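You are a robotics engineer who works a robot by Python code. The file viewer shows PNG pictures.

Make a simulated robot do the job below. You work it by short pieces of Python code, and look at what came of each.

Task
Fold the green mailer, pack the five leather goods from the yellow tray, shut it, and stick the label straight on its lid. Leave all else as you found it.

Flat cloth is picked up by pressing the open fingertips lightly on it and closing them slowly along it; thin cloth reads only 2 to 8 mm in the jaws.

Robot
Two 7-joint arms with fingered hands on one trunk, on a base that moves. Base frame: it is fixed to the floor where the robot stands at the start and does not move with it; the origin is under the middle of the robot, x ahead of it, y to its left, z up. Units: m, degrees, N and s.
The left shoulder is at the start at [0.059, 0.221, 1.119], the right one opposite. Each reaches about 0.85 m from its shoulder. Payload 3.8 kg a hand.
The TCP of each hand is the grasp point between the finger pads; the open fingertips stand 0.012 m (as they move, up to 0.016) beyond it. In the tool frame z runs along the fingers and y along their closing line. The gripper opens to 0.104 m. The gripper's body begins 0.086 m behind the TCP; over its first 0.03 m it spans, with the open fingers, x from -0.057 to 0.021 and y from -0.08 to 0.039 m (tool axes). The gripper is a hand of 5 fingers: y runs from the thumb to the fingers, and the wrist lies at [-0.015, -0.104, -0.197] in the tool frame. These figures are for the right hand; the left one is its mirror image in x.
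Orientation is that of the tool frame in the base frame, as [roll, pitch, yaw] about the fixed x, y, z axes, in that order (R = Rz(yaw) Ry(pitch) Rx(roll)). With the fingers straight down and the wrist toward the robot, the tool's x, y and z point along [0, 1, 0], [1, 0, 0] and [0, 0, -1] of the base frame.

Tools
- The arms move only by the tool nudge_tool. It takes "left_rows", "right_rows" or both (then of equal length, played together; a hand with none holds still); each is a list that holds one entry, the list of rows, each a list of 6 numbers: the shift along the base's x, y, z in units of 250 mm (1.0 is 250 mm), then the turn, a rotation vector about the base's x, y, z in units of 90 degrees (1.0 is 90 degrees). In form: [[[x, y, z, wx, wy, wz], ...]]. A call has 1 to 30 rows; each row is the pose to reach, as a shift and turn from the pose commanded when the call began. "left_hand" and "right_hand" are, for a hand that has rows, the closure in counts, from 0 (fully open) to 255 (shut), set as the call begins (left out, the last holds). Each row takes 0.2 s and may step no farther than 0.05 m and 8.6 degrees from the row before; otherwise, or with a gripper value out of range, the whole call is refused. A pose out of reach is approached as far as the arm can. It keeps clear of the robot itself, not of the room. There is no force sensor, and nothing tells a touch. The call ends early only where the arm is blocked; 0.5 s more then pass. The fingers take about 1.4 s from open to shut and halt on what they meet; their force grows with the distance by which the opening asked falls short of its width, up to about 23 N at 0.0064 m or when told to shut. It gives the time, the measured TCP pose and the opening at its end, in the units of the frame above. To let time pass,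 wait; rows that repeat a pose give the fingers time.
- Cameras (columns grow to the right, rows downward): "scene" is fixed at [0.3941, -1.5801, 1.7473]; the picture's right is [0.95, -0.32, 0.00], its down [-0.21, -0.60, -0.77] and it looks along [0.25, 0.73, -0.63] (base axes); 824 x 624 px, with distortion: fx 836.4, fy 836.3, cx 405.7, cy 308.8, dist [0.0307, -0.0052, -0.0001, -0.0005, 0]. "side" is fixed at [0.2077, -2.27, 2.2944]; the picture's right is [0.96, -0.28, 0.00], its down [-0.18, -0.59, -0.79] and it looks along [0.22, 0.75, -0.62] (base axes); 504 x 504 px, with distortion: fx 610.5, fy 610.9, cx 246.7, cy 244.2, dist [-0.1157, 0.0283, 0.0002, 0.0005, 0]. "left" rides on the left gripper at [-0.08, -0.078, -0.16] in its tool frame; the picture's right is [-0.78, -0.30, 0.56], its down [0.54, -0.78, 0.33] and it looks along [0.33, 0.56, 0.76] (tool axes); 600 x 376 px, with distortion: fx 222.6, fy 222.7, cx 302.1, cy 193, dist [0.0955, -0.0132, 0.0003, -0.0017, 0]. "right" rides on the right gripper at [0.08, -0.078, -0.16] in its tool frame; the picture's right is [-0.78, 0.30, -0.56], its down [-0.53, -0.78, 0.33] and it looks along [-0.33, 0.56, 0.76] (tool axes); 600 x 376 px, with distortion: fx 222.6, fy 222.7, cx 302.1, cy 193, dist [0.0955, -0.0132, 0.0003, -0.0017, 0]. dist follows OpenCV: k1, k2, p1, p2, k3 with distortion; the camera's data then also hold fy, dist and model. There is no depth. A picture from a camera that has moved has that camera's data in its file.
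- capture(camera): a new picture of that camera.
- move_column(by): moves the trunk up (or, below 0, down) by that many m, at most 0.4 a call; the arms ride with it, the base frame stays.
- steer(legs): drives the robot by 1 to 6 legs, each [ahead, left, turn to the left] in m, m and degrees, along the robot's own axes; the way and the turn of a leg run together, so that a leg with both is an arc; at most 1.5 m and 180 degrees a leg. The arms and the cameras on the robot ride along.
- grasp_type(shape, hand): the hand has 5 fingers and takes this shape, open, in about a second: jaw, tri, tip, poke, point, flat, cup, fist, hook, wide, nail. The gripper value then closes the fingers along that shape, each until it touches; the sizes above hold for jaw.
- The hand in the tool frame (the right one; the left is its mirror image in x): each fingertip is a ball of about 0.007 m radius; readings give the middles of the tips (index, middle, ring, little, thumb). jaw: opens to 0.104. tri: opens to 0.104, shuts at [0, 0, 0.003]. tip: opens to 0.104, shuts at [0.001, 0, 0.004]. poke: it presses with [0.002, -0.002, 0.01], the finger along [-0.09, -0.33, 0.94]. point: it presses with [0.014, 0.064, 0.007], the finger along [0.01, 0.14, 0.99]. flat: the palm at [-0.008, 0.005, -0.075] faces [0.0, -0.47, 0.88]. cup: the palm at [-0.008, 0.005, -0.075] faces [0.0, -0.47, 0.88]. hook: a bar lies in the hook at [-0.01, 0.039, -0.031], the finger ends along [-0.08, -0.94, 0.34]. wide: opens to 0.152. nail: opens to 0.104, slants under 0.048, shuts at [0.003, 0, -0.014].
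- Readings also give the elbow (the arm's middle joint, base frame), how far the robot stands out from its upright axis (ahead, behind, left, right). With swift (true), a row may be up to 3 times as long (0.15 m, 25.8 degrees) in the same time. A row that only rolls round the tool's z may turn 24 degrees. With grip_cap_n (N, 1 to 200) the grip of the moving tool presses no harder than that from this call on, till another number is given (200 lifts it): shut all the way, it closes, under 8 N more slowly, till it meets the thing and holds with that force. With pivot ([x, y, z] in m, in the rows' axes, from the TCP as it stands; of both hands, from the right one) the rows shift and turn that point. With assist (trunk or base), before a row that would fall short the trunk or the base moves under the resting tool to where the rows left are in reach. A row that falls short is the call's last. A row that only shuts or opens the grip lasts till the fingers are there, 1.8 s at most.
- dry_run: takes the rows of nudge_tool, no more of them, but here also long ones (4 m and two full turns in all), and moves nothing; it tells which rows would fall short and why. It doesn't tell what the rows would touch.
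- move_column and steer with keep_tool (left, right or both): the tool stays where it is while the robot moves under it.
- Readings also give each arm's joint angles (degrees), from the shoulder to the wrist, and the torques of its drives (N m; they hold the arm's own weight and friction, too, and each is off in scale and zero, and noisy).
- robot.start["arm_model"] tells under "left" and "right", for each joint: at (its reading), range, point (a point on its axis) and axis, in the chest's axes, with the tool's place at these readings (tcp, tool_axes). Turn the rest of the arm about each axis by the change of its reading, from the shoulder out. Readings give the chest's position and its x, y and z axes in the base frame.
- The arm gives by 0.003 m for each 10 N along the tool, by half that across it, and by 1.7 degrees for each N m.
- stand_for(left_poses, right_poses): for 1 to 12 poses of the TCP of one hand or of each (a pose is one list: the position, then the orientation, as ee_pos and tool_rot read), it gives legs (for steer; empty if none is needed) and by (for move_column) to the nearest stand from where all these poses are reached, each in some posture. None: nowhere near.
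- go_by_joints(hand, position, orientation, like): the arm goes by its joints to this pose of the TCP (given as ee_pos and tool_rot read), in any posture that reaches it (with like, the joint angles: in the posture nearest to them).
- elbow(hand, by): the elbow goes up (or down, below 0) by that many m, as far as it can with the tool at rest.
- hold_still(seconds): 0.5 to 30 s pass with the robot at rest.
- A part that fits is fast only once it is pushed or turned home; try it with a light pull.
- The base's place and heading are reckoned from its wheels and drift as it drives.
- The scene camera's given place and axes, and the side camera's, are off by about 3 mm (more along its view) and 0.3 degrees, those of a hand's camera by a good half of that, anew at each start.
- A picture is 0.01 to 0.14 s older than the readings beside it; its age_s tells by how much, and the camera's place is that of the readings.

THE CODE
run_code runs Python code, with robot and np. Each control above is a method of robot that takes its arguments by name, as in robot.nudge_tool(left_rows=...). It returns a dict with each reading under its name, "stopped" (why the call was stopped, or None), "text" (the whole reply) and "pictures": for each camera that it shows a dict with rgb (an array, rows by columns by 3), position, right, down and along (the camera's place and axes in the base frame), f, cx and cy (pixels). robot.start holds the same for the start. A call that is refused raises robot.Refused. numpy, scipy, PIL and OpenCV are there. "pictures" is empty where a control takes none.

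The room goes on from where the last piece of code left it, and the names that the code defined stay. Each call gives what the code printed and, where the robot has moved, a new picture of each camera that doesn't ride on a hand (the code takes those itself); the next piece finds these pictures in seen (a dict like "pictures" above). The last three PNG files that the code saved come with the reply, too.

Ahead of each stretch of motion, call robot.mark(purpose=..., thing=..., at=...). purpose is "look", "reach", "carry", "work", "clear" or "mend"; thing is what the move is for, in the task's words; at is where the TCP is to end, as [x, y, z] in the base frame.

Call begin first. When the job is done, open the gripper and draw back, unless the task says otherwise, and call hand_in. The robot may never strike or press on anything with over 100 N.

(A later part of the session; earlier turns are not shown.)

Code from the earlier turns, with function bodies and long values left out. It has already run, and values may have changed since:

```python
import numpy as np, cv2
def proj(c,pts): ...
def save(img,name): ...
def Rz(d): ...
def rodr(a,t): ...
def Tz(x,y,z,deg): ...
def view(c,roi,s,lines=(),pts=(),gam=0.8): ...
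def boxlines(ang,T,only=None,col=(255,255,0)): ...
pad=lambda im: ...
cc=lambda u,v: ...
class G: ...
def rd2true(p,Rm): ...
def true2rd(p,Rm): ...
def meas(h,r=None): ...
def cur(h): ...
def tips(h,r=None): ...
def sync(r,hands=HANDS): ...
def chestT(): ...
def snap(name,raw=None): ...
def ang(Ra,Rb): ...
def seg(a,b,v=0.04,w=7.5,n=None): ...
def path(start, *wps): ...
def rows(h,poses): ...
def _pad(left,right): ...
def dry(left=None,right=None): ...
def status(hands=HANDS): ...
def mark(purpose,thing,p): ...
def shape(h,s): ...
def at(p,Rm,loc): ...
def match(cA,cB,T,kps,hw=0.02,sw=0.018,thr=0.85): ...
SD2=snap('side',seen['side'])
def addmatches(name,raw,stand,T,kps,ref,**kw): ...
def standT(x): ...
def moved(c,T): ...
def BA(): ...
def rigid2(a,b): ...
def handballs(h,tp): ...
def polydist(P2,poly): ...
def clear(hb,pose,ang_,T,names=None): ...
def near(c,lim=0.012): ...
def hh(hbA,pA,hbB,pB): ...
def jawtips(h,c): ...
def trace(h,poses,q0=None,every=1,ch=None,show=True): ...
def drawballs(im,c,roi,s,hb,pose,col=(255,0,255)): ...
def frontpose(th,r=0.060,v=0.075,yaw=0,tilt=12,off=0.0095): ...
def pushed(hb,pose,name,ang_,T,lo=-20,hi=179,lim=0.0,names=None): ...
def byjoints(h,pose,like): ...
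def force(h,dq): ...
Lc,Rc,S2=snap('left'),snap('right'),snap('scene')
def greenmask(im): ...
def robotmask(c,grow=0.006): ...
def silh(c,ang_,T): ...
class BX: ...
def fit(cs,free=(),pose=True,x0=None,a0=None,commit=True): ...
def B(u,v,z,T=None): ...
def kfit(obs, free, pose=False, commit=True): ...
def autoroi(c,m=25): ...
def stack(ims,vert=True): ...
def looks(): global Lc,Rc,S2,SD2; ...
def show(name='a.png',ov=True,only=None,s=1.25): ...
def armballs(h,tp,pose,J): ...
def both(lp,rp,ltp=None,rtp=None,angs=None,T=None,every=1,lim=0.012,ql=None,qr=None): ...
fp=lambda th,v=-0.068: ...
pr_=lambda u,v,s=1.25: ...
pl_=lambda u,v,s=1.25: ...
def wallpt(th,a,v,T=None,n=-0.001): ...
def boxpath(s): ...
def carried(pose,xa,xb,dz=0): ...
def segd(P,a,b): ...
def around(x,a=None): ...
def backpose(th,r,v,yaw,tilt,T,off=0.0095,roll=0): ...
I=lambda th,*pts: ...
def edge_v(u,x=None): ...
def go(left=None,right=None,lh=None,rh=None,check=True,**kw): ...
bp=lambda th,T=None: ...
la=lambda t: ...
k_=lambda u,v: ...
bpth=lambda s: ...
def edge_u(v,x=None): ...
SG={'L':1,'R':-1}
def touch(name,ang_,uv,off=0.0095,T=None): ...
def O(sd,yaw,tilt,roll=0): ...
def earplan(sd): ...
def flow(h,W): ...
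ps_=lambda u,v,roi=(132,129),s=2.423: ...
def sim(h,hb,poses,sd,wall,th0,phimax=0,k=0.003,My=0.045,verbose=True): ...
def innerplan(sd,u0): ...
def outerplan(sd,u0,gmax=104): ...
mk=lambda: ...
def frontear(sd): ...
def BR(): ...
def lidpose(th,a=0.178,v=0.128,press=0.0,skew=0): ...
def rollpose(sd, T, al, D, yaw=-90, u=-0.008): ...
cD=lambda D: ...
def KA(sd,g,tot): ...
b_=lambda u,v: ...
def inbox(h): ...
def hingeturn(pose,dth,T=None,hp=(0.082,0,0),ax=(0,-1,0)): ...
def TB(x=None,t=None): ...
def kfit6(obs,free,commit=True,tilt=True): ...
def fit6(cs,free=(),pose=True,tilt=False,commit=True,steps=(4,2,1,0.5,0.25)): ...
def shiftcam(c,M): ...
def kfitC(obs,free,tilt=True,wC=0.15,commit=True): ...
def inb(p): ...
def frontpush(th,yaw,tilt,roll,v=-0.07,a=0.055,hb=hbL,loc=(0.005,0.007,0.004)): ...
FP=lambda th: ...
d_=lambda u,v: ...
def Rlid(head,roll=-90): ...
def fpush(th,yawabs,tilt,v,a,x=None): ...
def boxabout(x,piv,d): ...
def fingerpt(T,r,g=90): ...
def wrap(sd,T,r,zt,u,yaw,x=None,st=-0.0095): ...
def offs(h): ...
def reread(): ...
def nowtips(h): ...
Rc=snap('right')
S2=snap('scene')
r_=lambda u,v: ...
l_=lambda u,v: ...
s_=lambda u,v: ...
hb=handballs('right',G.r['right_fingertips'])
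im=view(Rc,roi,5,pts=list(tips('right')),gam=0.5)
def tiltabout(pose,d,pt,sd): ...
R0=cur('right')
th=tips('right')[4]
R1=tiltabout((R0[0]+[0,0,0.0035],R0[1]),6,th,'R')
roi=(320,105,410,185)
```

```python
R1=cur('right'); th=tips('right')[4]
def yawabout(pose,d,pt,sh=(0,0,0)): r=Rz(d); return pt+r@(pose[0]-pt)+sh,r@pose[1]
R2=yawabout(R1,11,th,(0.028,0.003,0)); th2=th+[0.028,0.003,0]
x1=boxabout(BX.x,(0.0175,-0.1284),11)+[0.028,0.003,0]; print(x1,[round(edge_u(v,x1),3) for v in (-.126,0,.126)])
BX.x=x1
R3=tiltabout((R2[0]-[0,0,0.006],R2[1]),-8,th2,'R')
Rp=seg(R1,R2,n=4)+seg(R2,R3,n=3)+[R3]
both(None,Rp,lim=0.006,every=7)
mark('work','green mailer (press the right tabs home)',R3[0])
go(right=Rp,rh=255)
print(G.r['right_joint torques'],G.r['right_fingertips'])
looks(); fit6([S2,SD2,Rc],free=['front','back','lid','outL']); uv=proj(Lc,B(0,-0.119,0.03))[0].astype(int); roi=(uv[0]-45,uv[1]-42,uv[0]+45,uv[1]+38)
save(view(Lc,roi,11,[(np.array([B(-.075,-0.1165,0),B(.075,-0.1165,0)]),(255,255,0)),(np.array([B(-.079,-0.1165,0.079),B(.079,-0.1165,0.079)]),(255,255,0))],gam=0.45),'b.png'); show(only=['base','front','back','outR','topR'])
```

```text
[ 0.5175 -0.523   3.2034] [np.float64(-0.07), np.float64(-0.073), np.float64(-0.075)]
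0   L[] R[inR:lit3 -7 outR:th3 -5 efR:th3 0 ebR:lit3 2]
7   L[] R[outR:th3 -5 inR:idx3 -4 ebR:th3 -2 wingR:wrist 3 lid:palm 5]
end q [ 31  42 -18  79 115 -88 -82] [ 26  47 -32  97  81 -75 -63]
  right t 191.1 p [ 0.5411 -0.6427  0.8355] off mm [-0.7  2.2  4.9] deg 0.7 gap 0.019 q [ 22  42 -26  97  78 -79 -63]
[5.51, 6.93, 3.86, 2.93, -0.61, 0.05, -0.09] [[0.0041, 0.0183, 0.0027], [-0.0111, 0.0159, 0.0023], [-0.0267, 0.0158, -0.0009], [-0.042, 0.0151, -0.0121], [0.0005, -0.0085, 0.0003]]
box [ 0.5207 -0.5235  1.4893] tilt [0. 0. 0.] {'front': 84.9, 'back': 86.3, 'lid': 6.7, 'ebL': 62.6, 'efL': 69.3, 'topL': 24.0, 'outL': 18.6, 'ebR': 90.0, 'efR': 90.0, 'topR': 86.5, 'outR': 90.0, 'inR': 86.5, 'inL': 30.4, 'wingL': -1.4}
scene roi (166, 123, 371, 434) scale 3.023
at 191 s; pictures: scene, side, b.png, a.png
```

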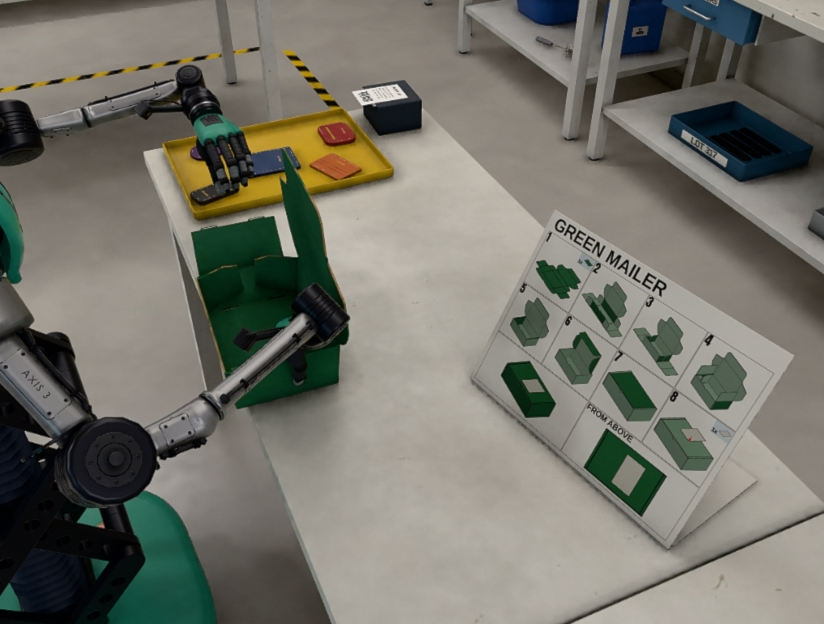

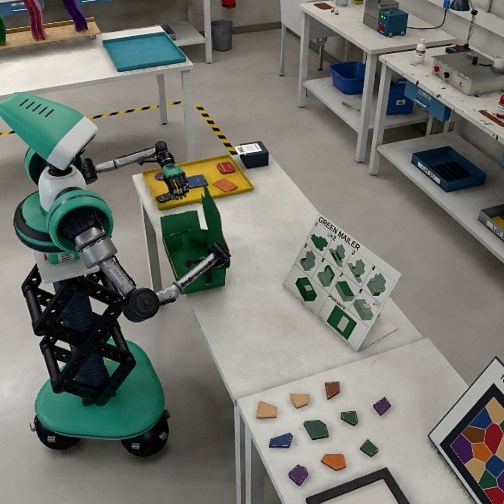

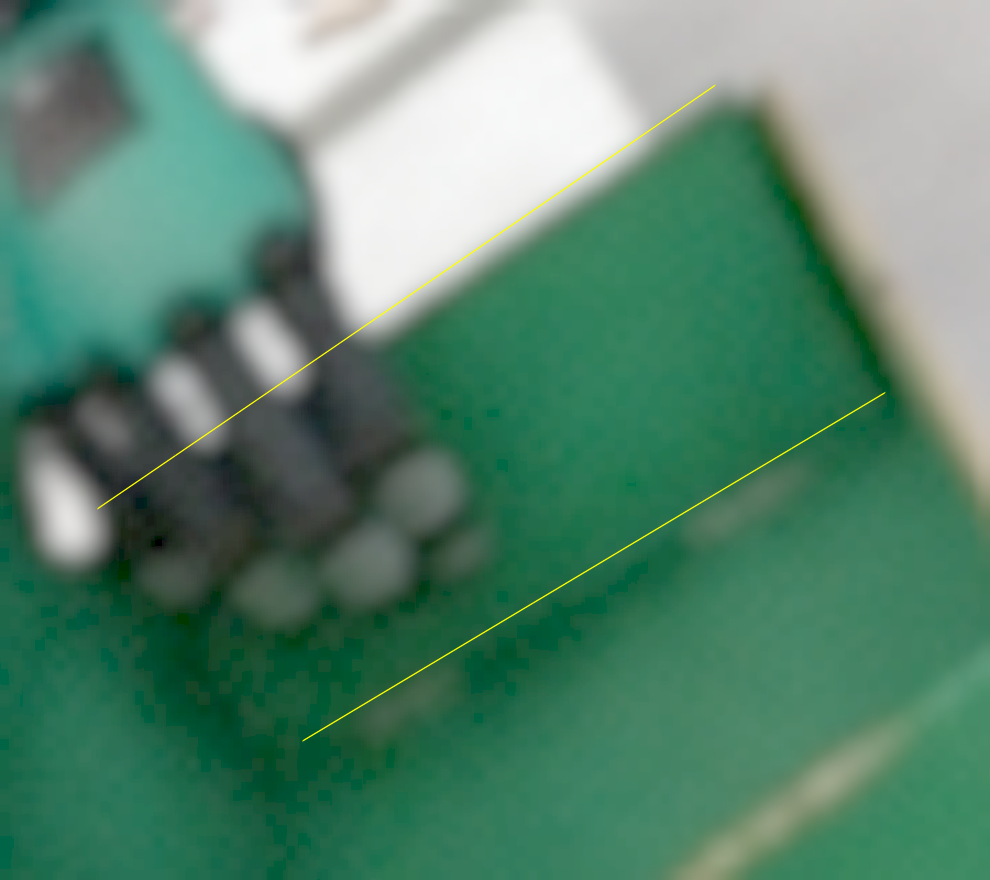

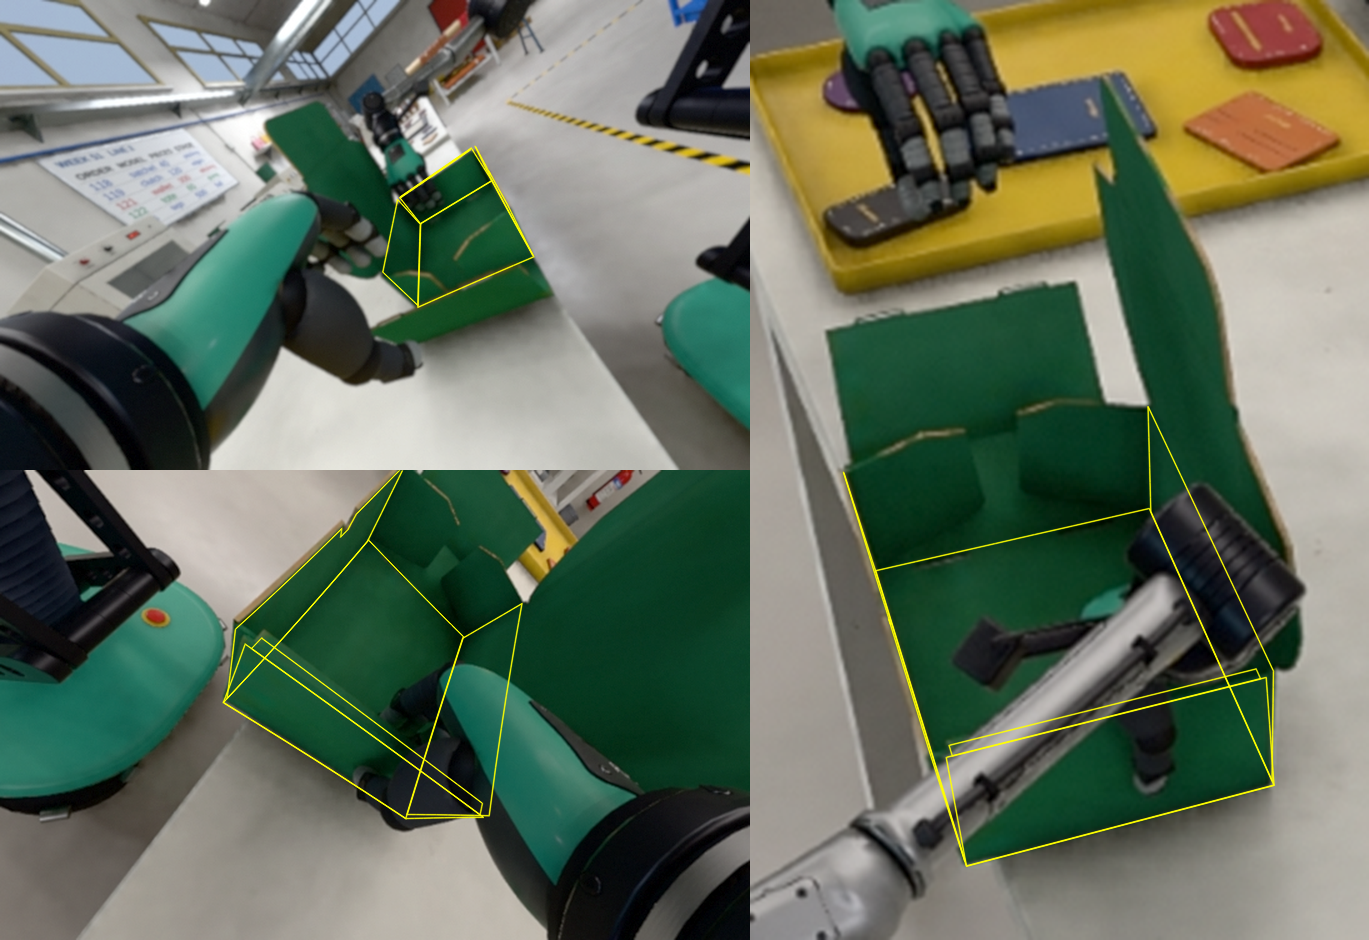

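```python
R3=cur('right'); R4=(meas('right')[0]+[0,0,0.0],R3[1])
Lold=Lc
mark('work','green mailer (check that the right tabs hold)',R4[0])
go(right=[R4]*4,rh=165)
print(G.r['right_joint torques'],G.r['right_fingertips'])
looks(); fit6([S2,SD2,Rc],free=['front','back','lid','outL'])
save(stack([view(c,roi,8,[(np.array([B(-.075,-0.1165,0),B(.075,-0.1165,0)]),(255,255,0)),(np.array([B(-.079,-0.1165,0.079),B(.079,-0.1165,0.079)]),(255,255,0))],gam=0.45) for c in (Lold,Lc)],False),'b.png'); show(only=['base','front','back','outR','topR'])
```

```text
right t 192.4 p [ 0.5412 -0.6403  0.8351] off mm [ 0.1  2.4 -0.4] deg 0.5 gap 0.0409 q [ 23  42 -26  97  77 -80 -63]
[7.58, 6.0, 6.21, 4.9, 0.33, 0.3, -0.03] [[0.0055, 0.0306, 0.0042], [-0.0106, 0.0297, 0.004], [-0.0279, 0.0263, -0.0006], [-0.0413, 0.0284, -0.0124], [-0.0001, -0.0267, 0.0028]]
box [ 0.5196 -0.5298  1.1916] tilt [0. 0. 0.] {'front': 85.6, 'back': 85.5, 'lid': 7.3, 'ebL': 62.6, 'efL': 69.3, 'topL': 24.0, 'outL': 18.5, 'ebR': 90.0, 'efR': 90.0, 'topR': 86.5, 'outR': 90.0, 'inR': 86.5, 'inL': 30.4, 'wingL': -1.4}
scene roi (167, 124, 372, 436) scale 3.013
at 192 s; pictures: scene, side, b.png, a.png
```

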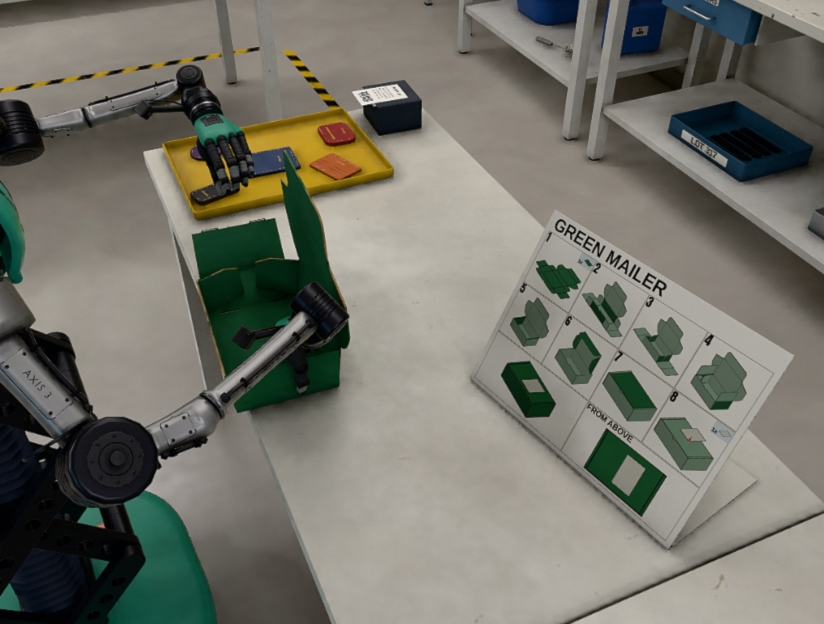

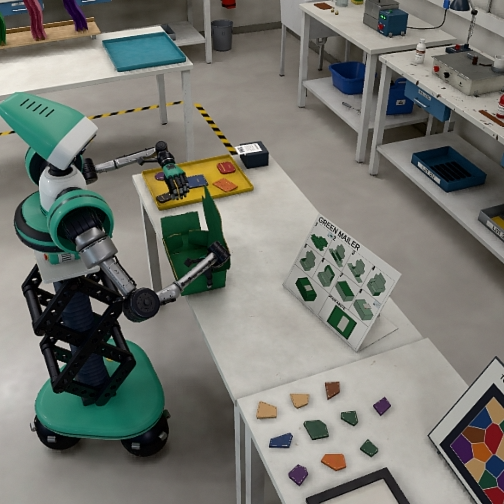

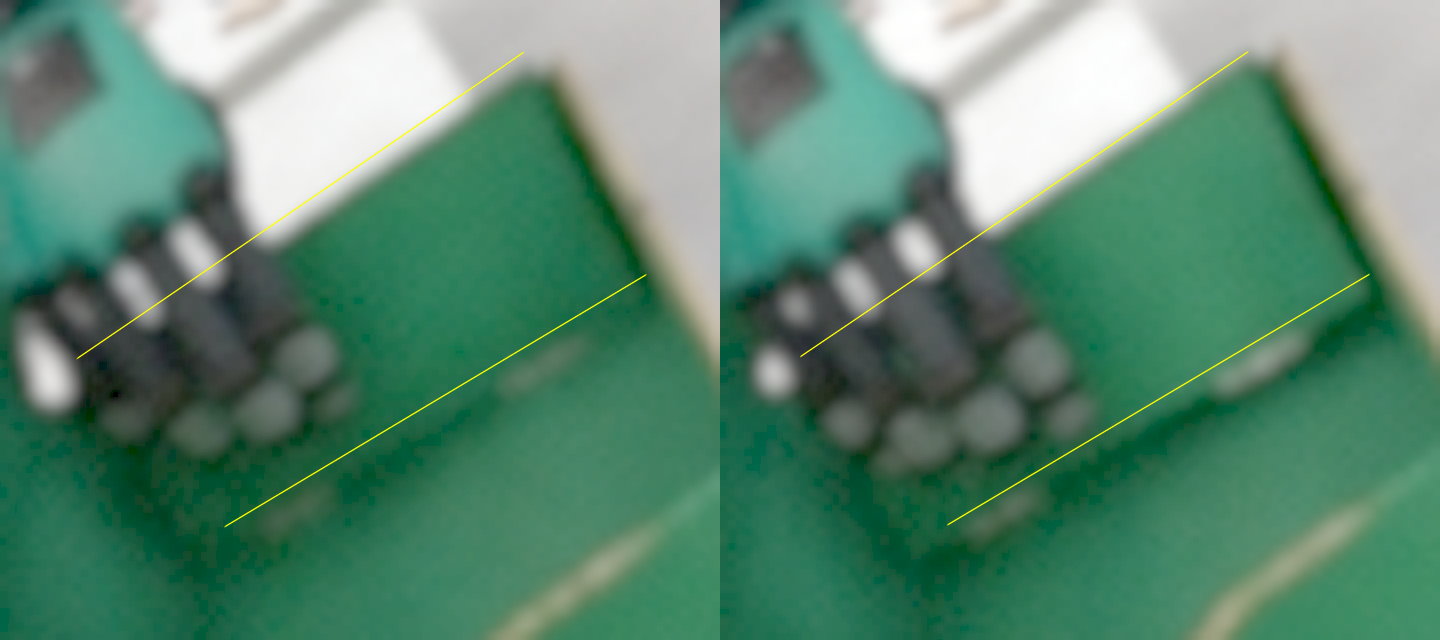

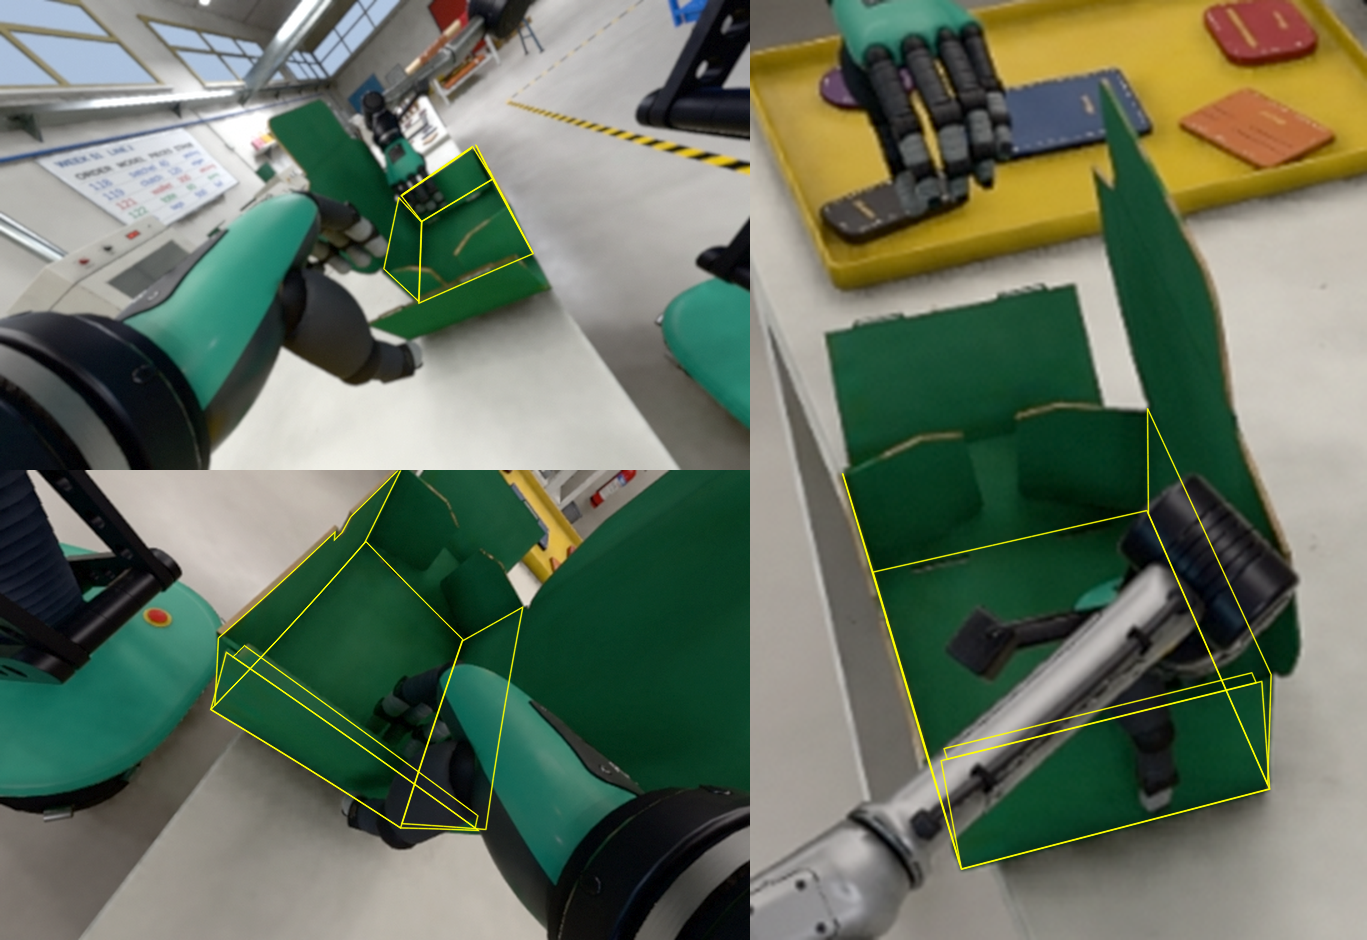

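```python
def pinchpose(sd,zt,al,u,st=-0.0065,dyaw=0,thy=-0.008):
    # thumb tip (at its end of travel) at s=st, z=zt
    Rm=O(sd,-90+dyaw,al); return at(B(u,SG[sd]*(0.126-st),zt),Rm,(0,thy,0.002))
print(np.round(inb(tips('right')),4).tolist())
A1=pinchpose('R',0.0145,-3,0.008); A2=pinchpose('R',0.0155,13,0.008)
for P,c,T in ((A1,165,250),(A2,235,270)):
    print(np.round(P[0],4),near(clear(handballs('right',jawtips('right',c)),P,KA('R',90,T),TB()),0.012),np.round(inb(jawtips('right',c)@P[1].T+P[0]),3).tolist())
mark('mend','green mailer (press the right inner wall home, gripped lower)',A2[0])
go(right=seg(cur('right'),A1,n=3))
print(G.r['right_joint torques'],G.r['right_fingertips'])
go(right=[A1]*2+seg(A1,A2,n=8)+[A2]*2,rh=255)
print(G.r['right_joint torques'],G.r['right_fingertips'])
Lold=Lc; looks(); fit6([S2,SD2,Rc],free=['front','back','lid','outL'])
def tabview(c,sd='R',s=9,w=45):
    uv=proj(c,B(0,SG[sd]*0.119,0.03))[0].astype(int); roi=(uv[0]-w,uv[1]-w+3,uv[0]+w,uv[1]+w-7); v=SG[sd]*0.1175
    return view(c,roi,s,[(np.array([B(-.075,v,0),B(.075,v,0)]),(255,255,0)),(np.array([B(-.079,v,0.079),B(.079,v,0.079)]),(255,255,0))],gam=0.45)
save(tabview(Lc,s=11),'b.png'); show(only=['base','front','back','outR','topR'])
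```

```text
[[0.0115, -0.081, 0.0281], [0.0276, -0.0807, 0.0281], [0.0452, -0.0828, 0.0325], [0.0586, -0.0794, 0.044], [0.0212, -0.1377, 0.0311]]
[ 0.5302 -0.654   0.8181] inR:idx3 -8 base:mid3 4 table:mid3 6 [[0.002, -0.099, 0.011], [0.019, -0.099, 0.011], [0.035, -0.098, 0.015], [0.05, -0.097, 0.029], [0.008, -0.151, 0.015]]
[ 0.5302 -0.6547  0.8212] inR:lit3 -6 topR:lit1 -3 outR:th3 0 ebR:lit3 1 efR:idx3 5 table:th3 8 base:th3 9 [[0.002, -0.113, 0.018], [0.019, -0.113, 0.018], [0.035, -0.113, 0.022], [0.05, -0.115, 0.035], [0.008, -0.136, 0.014]]
  right t 193.5 p [ 0.5275 -0.6522  0.8172] off mm [-2.8  1.8 -0.9] deg 0.4 gap 0.0362 q [ 17  44 -25 100  75 -75 -60]
[7.22, 6.72, 6.1, 4.68, 0.32, 0.18, -0.02] [[0.0058, 0.0258, 0.0047], [-0.0114, 0.0247, 0.0049], [-0.0279, 0.0263, -0.0006], [-0.0413, 0.0284, -0.0124], [-0.0002, -0.0259, 0.0028]]
  right t 196.0 p [ 0.5306 -0.6541  0.8203] off mm [ 0.3  0.6 -0.9] deg 0.4 gap 0.0119 q [ 11  43 -16  94  91 -72 -75]
[6.95, 6.7, 6.15, 5.92, 0.85, 0.35, 0.04] [[0.008, 0.0116, 0.0038], [-0.01, 0.0114, 0.0032], [-0.0273, 0.0115, -0.0015], [-0.0424, 0.0126, -0.0111], [0.0028, -0.0065, 0.0003]]
box [ 0.5248 -0.5229 -4.1307] tilt [0. 0. 0.] {'front': 85.1, 'back': 86.3, 'lid': 5.1, 'ebL': 62.6, 'efL': 69.3, 'topL': 24.0, 'outL': 32.6, 'ebR': 90.0, 'efR': 90.0, 'topR': 86.5, 'outR': 90.0, 'inR': 86.5, 'inL': 30.4, 'wingL': -1.4}
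scene roi (180, 123, 364, 431) scale 3.052
at 196 s; pictures: scene, side, b.png, a.png
```

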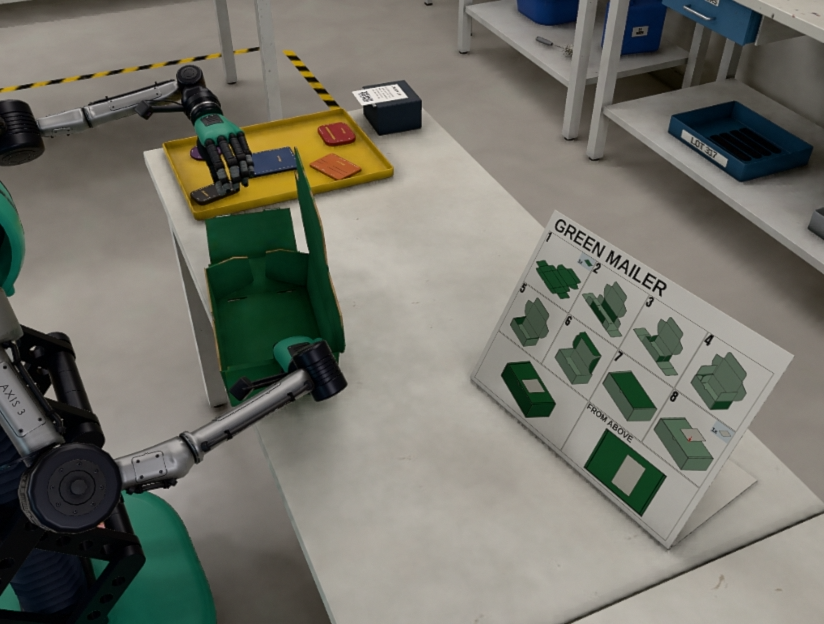

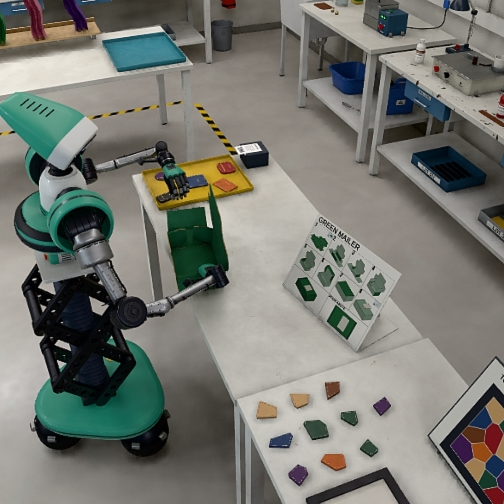

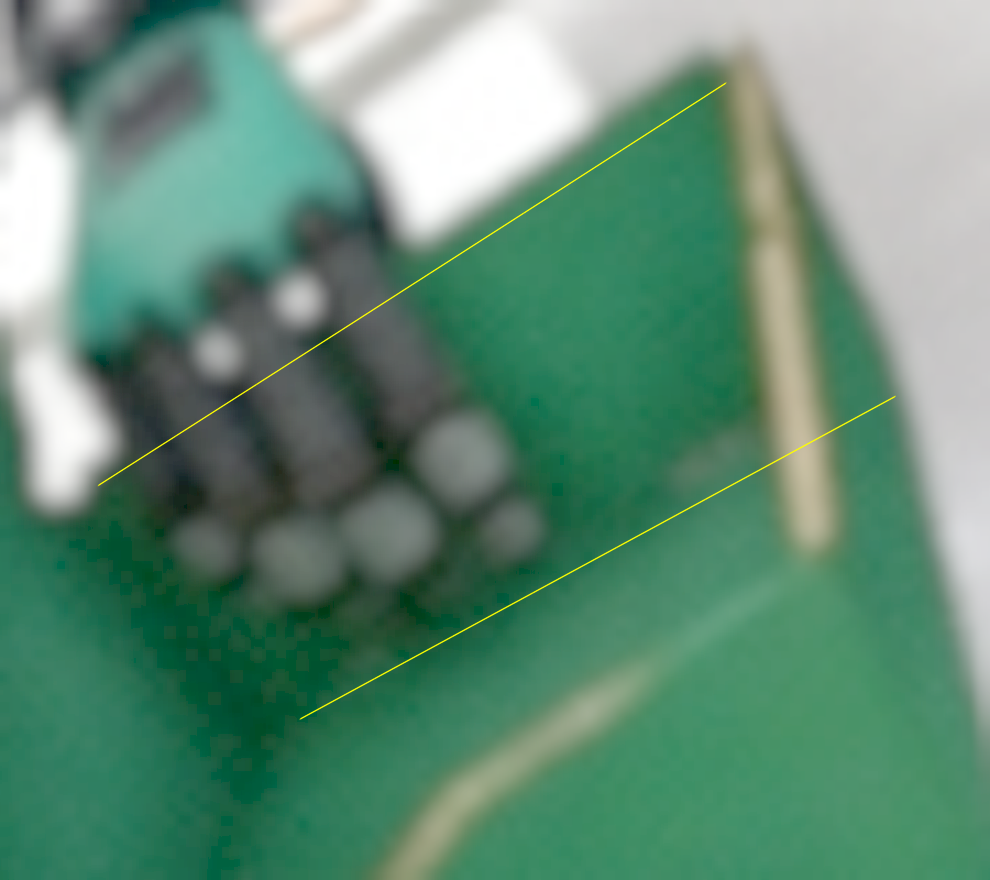

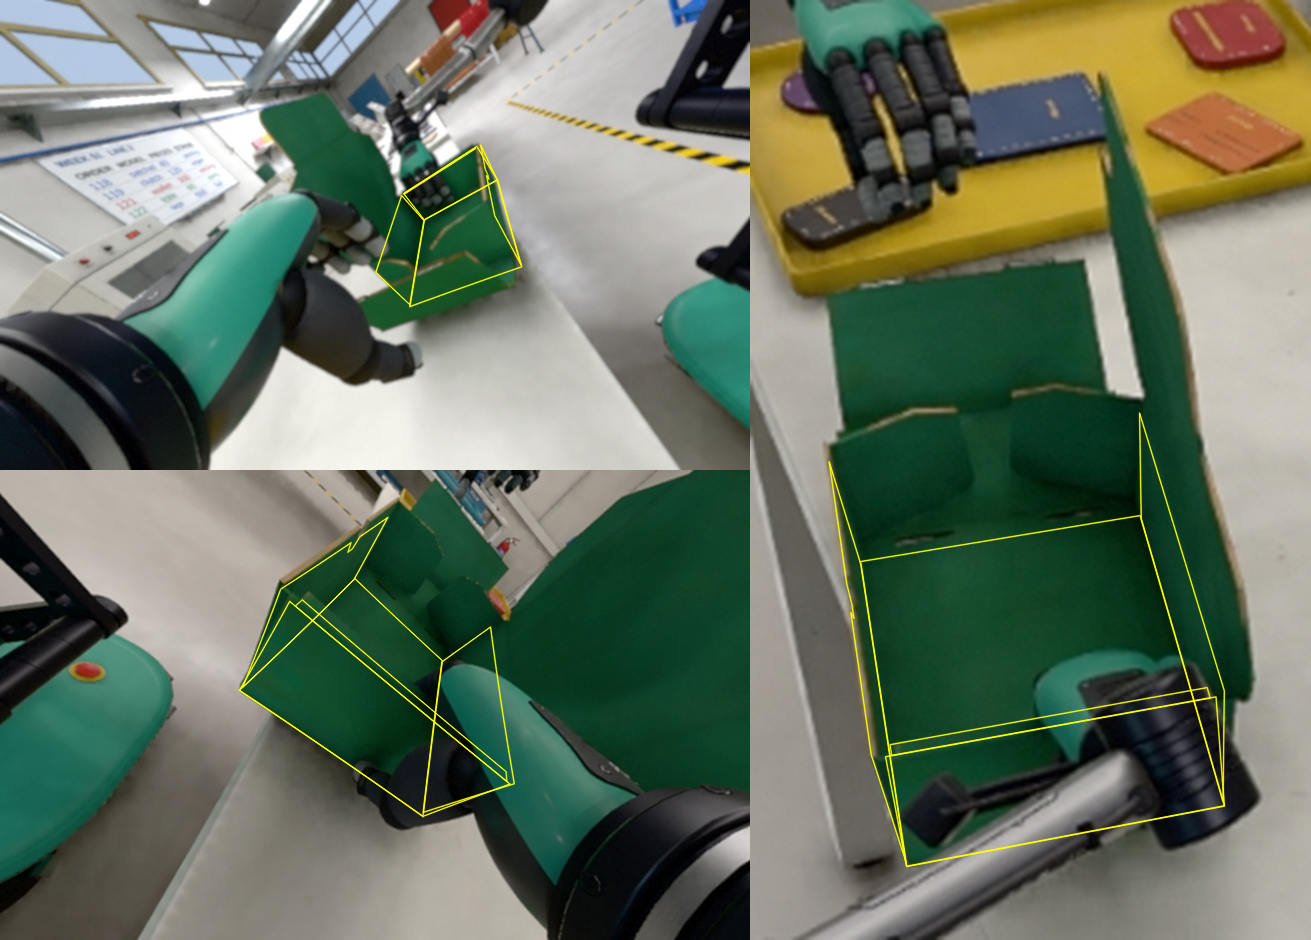

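```python
R1=cur('right'); th=tips('right')[4]
R2=yawabout(R1,6,th); x1=boxabout(BX.x,inb(th)[:2],6); BX.x=x1
R2=tiltabout(R2,-6,th,'R'); R3=tiltabout((R2[0]-[0,0,0.002],R2[1]),-14,th,'R')
print(np.round(inb(np.array(G.r['right_fingertips'])@R3[1].T+R3[0]),4).tolist())
Rp=seg(R1,R2,n=2)+seg(R2,R3,n=4)+[R3]
mark('work','green mailer (press the right tabs home)',R3[0])
go(right=Rp,rh=255)
print(G.r['right_joint torques'],G.r['right_fingertips'])
looks(); BX.a.update(outL=18); fit6([S2,SD2,Rc],free=['front','back','lid','outL'])
save(tabview(Lc,s=11),'b.png'); show(only=['base','front','back','outR','topR'])
```

```text
[[0.0059, -0.1207, 0.0102], [0.0238, -0.1192, 0.0103], [0.0411, -0.117, 0.0144], [0.0563, -0.1135, 0.0233], [0.0127, -0.1377, 0.0157]]
  right t 197.6 p [ 0.5287 -0.652   0.817 ] off mm [-0.9  2.4 -0.1] deg 0.4 gap 0.011 q [ 22  43 -29  97  74 -80 -62]
[7.48, 5.8, 6.33, 5.37, 0.47, 0.22, -0.01] [[0.0063, 0.0113, 0.0031], [-0.0107, 0.01, 0.0021], [-0.0273, 0.0115, -0.0015], [-0.0429, 0.0109, -0.0123], [0.0001, -0.0074, 0.002]]
box [ 0.5107 -0.5319  2.8196] tilt [0. 0. 0.] {'front': 84.7, 'back': 87.9, 'lid': 4.8, 'ebL': 62.6, 'efL': 69.3, 'topL': 24.0, 'outL': 16.7, 'ebR': 90.0, 'efR': 90.0, 'topR': 86.5, 'outR': 90.0, 'inR': 86.5, 'inL': 30.4, 'wingL': -1.4}
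scene roi (158, 126, 367, 439) scale 3.003
at 198 s; pictures: scene, side, b.png, a.png
```

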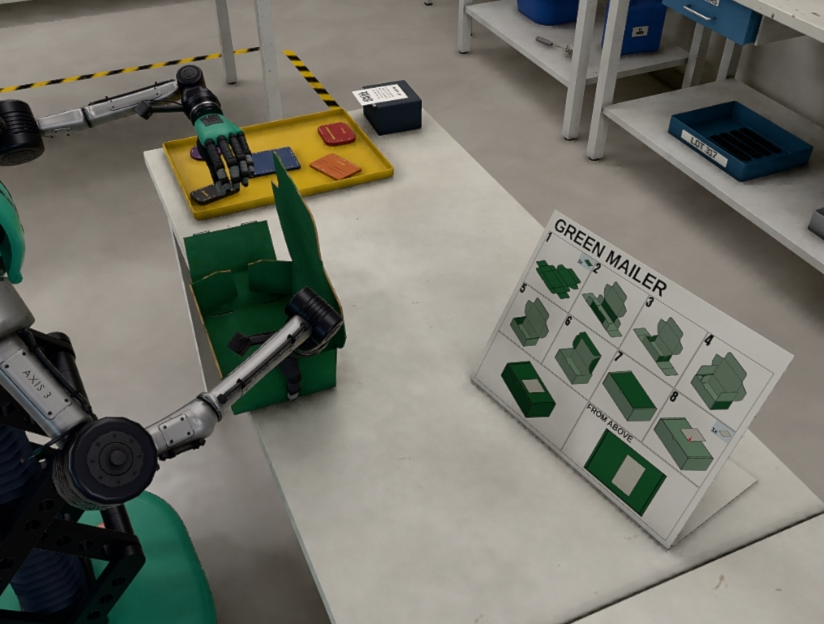

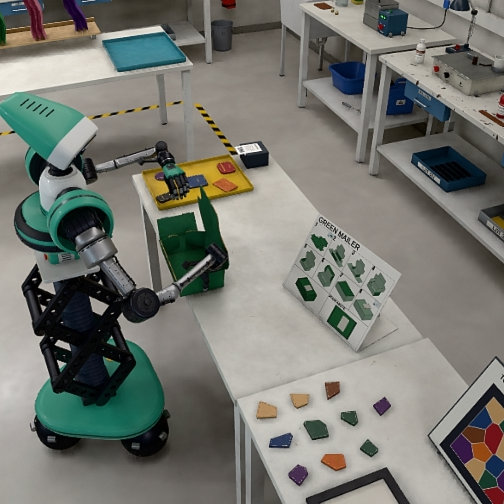

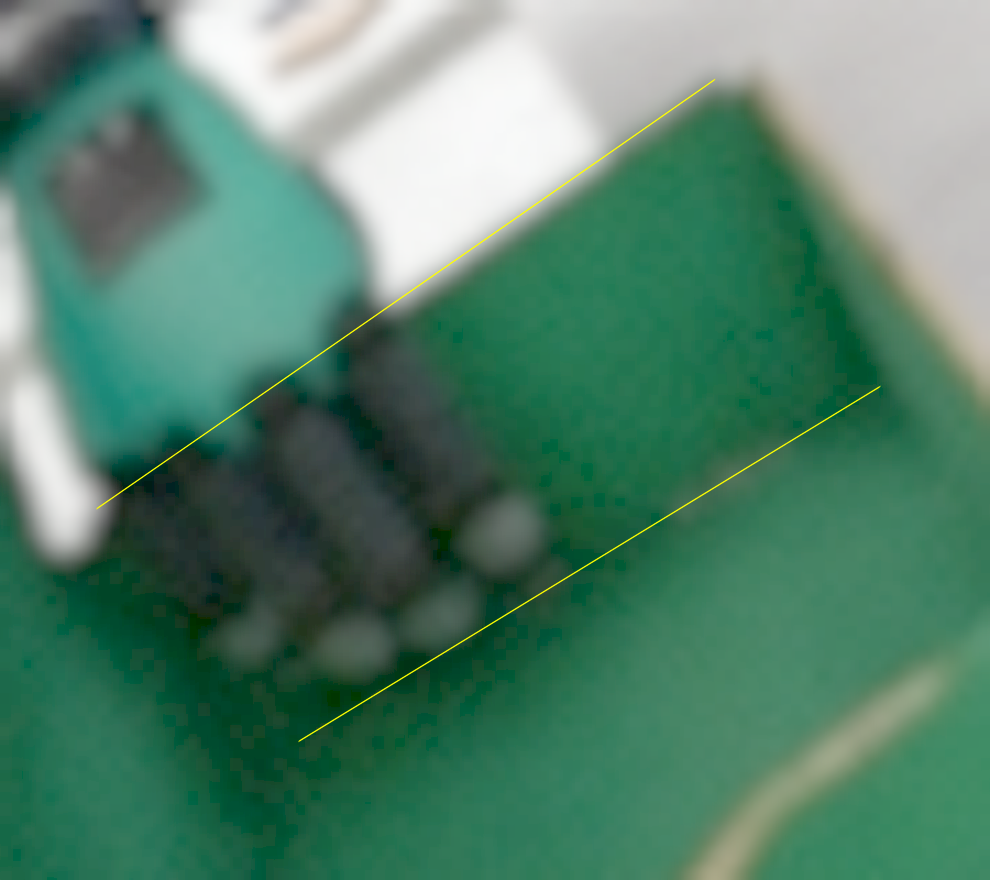

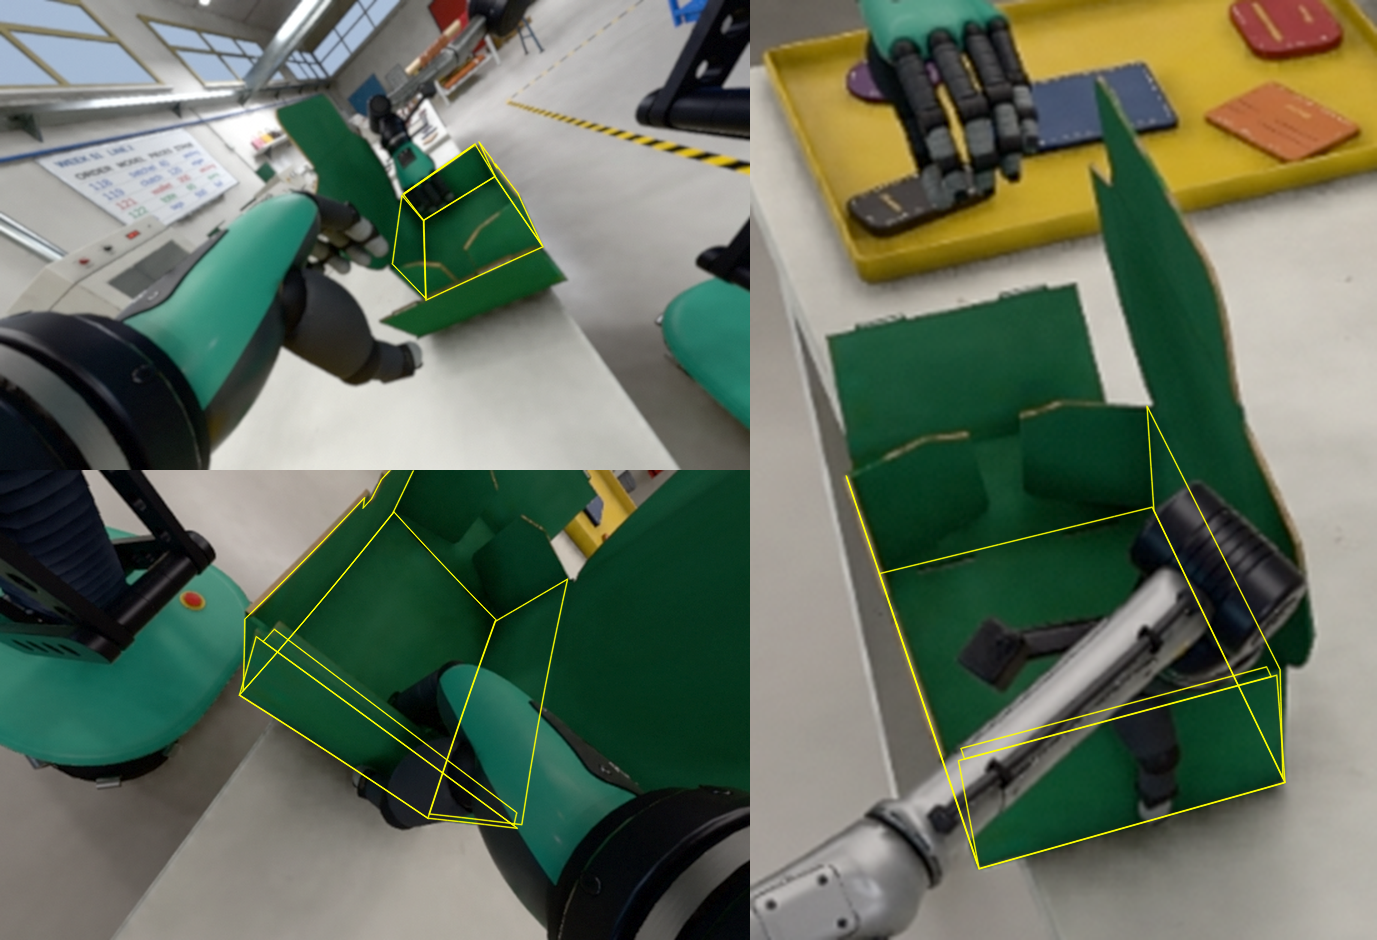

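```python
BX.a.update(KA('R',90,270)); BX.a.update(KA('L',16.7,71))
def fpose(sd,f,al,D,yaw,u):
    t=np.array(f)-D*np.array([np.cos(np.radians(al)),np.sin(np.radians(al))]); return rollpose(sd,t,al,D,yaw,u)
uL=-0.014
K0=fpose('L',(-0.122,0.078),34,0.08,-78,uL); K1=fpose('L',(-0.100,0.079),36,0.08,-79,uL); K2=fpose('L',(-0.068,0.092),41,0.08,-80,uL)
Lp=path(cur('left'),(K0[0]+[0,0.008,0.04],K0[1],0.03),(*K0,0.02),(*K1,0.012),(*K2,0.012))
both(Lp,None,ltp=jawtips('left',96),lim=0.02)
for g,t in ((17,110),(40,95)): print(near(clear(handballs('left',jawtips('left',96)),K2,KA('L',g,t),TB()),0.02))
R3=cur('right'); Rp=seg(R3,(R3[0]-[0,0,0.003],R3[1]),n=2)
mark('work','green mailer (raise and roll the left wall)',K2[0])
go(left=Lp,right=Rp)
print(G.r['right_joint torques'],G.r['left_joint torques'],G.r['left_fingertips'])
looks(); BX.a.update(KA('L',35,100)); show(only=['base','front','back','outL','inL'])
```

```text
0   L[] R[outR:th3 -5 wingR:wrist -5 inR:idx3 -4 ebR:th3 -2 topR:th1 2 base:idx3 4 table:idx3 6 lid:palm 8 efR:idx3 8 back:lit1 16]
1   L[] R[outR:th3 -5 wingR:wrist -5 inR:idx3 -4 ebR:th3 -2 topR:th1 2 base:idx3 4 table:idx3 6 lid:palm 8 efR:idx3 8 back:lit1 16]
2   L[inL:idx3 13] R[outR:th3 -5 wingR:wrist -5 inR:idx3 -4 ebR:th3 -2 topR:th1 2 base:idx3 4 table:idx3 6 lid:palm 8 efR:idx3 8 back:lit1 16]
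3   L[inL:mid2 13] R[outR:th3 -5 wingR:wrist -5 inR:idx3 -4 ebR:th3 -2 topR:th1 2 base:idx3 4 table:idx3 6 lid:palm 8 efR:idx3 8 back:lit1 16]
4   L[inL:mid2 2] R[outR:th3 -5 wingR:wrist -5 inR:idx3 -4 ebR:th3 -2 topR:th1 2 base:idx3 4 table:idx3 6 lid:palm 8 efR:idx3 8 back:lit1 16]
5   L[inL:mid2 -8] R[outR:th3 -5 wingR:wrist -5 inR:idx3 -4 ebR:th3 -2 topR:th1 2 base:idx3 4 table:idx3 6 lid:palm 8 efR:idx3 8 back:lit1 16]
6   L[inL:ring3 -5] R[outR:th3 -5 wingR:wrist -5 inR:idx3 -4 ebR:th3 -2 topR:th1 2 base:idx3 4 table:idx3 6 lid:palm 8 efR:idx3 8 back:lit1 16]
7   L[inL:lit3 -2] R[outR:th3 -5 wingR:wrist -5 inR:idx3 -4 ebR:th3 -2 topR:th1 2 base:idx3 4 table:idx3 6 lid:palm 8 efR:idx3 8 back:lit1 16]
8   L[inL:lit3 9] R[outR:th3 -5 wingR:wrist -5 inR:idx3 -4 ebR:th3 -2 topR:th1 2 base:idx3 4 table:idx3 6 lid:palm 8 efR:idx3 8 back:lit1 16]
end q [ 14  32 -12  83 112 -80 -90] [ 29  49 -39  97  80 -74 -61]
inL:idx3 3
inL:idx3 -1
  left t 199.9 p [ 0.4833 -0.3073  0.8697] off mm [-2.  -0.5 -0.3] deg 0.7 gap 0.0649 q [ 14  36 -16  84 115 -77 -90]
  right t 199.9 p [ 0.5282 -0.6521  0.8153] off mm [-1.5  2.3  1.2] deg 0.5 gap 0.0104 q [ 22  43 -29  97  74 -80 -62]
[6.48, 5.47, 5.42, 4.28, 0.2, 0.24, -0.05] [6.01, 5.04, 3.5, 4.84, 1.21, 0.12, 0.13] [[-0.0061, 0.0386, 0.0042], [0.0102, 0.0384, 0.0035], [0.0277, 0.041, 0.0006], [0.043, 0.0419, -0.0132], [-0.0004, -0.04, 0.0028]]
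scene roi (161, 126, 367, 439) scale 3.003
at 200 s; pictures: scene, side, a.png
```

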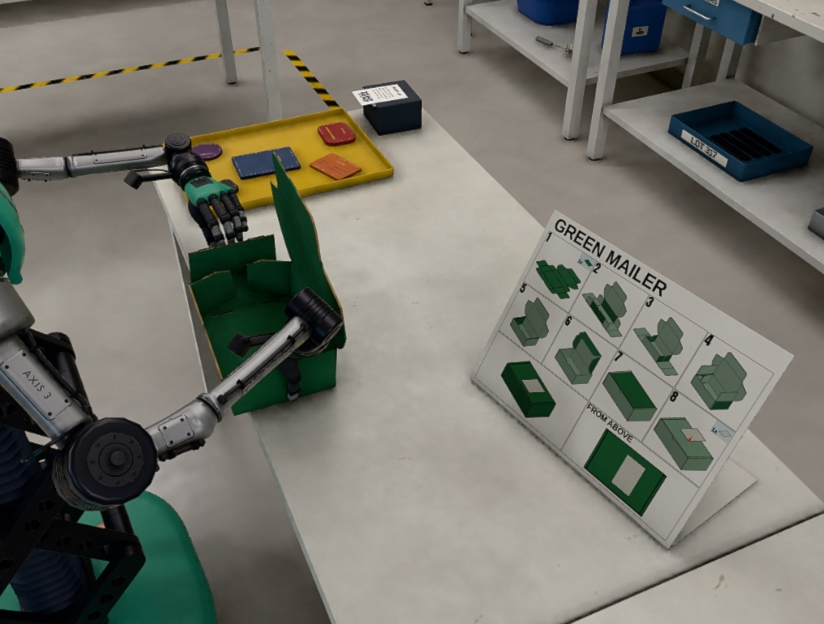

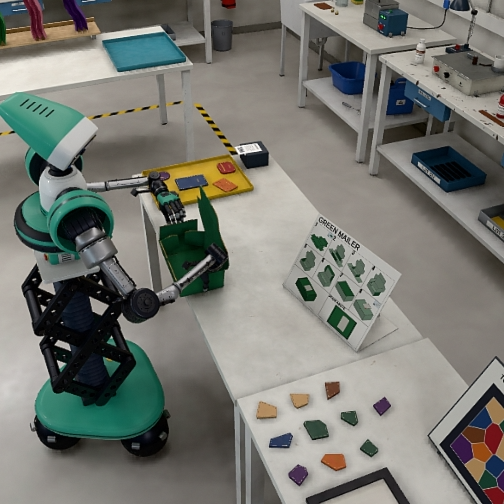

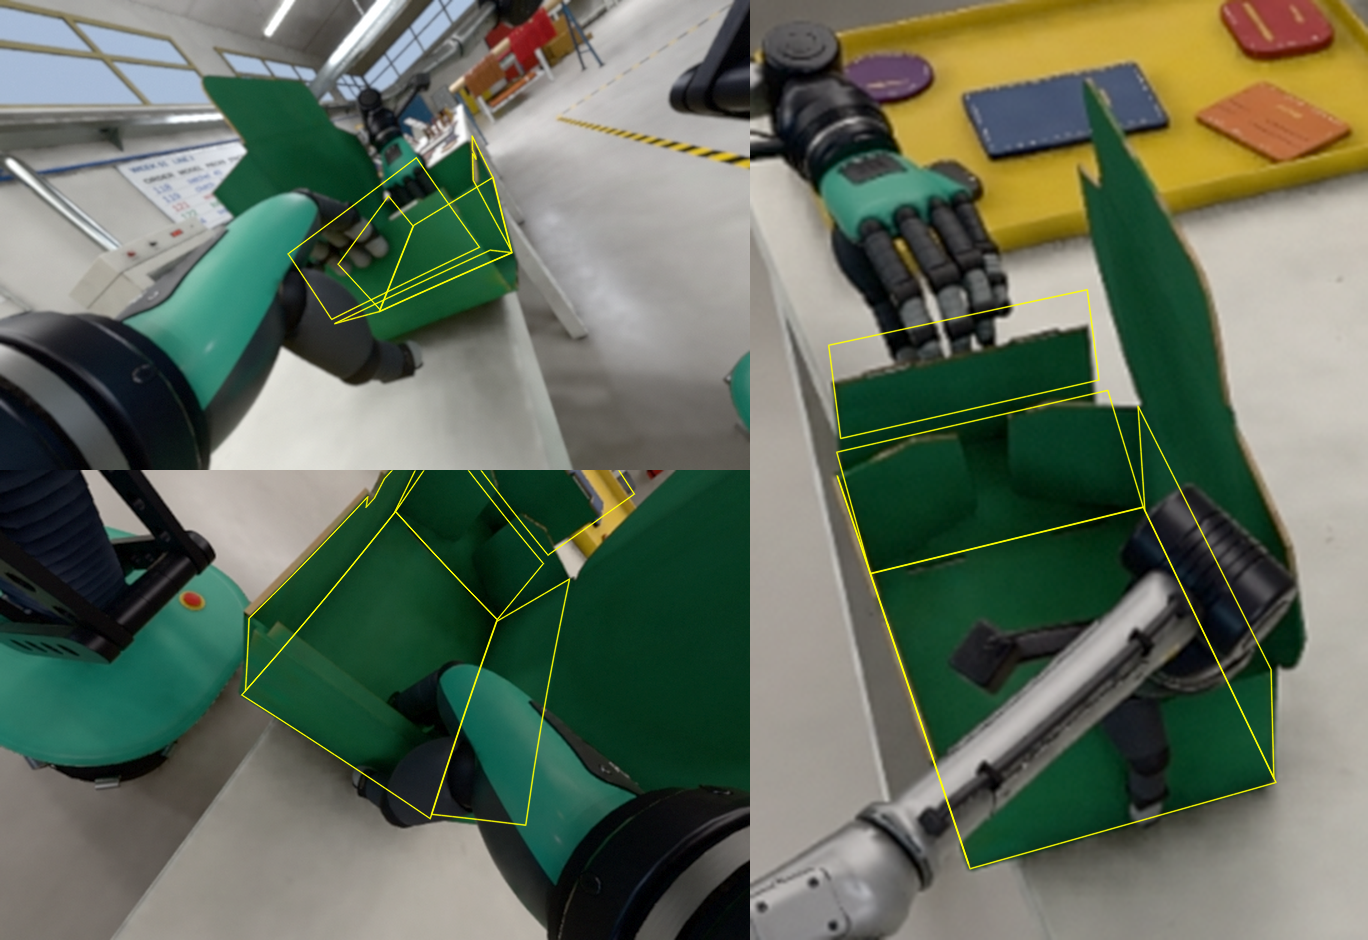

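```python
save(view(Lc,(250,95,440,290),5.5,gam=0.5),'a.png')
save(view(S2,(180,215,310,330),8,gam=0.5),'c.png')
save(view(Rc,(260,0,500,130),5,gam=0.5),'b.png')
```

```text
at 200 s; pictures: a.png, c.png, b.png
```

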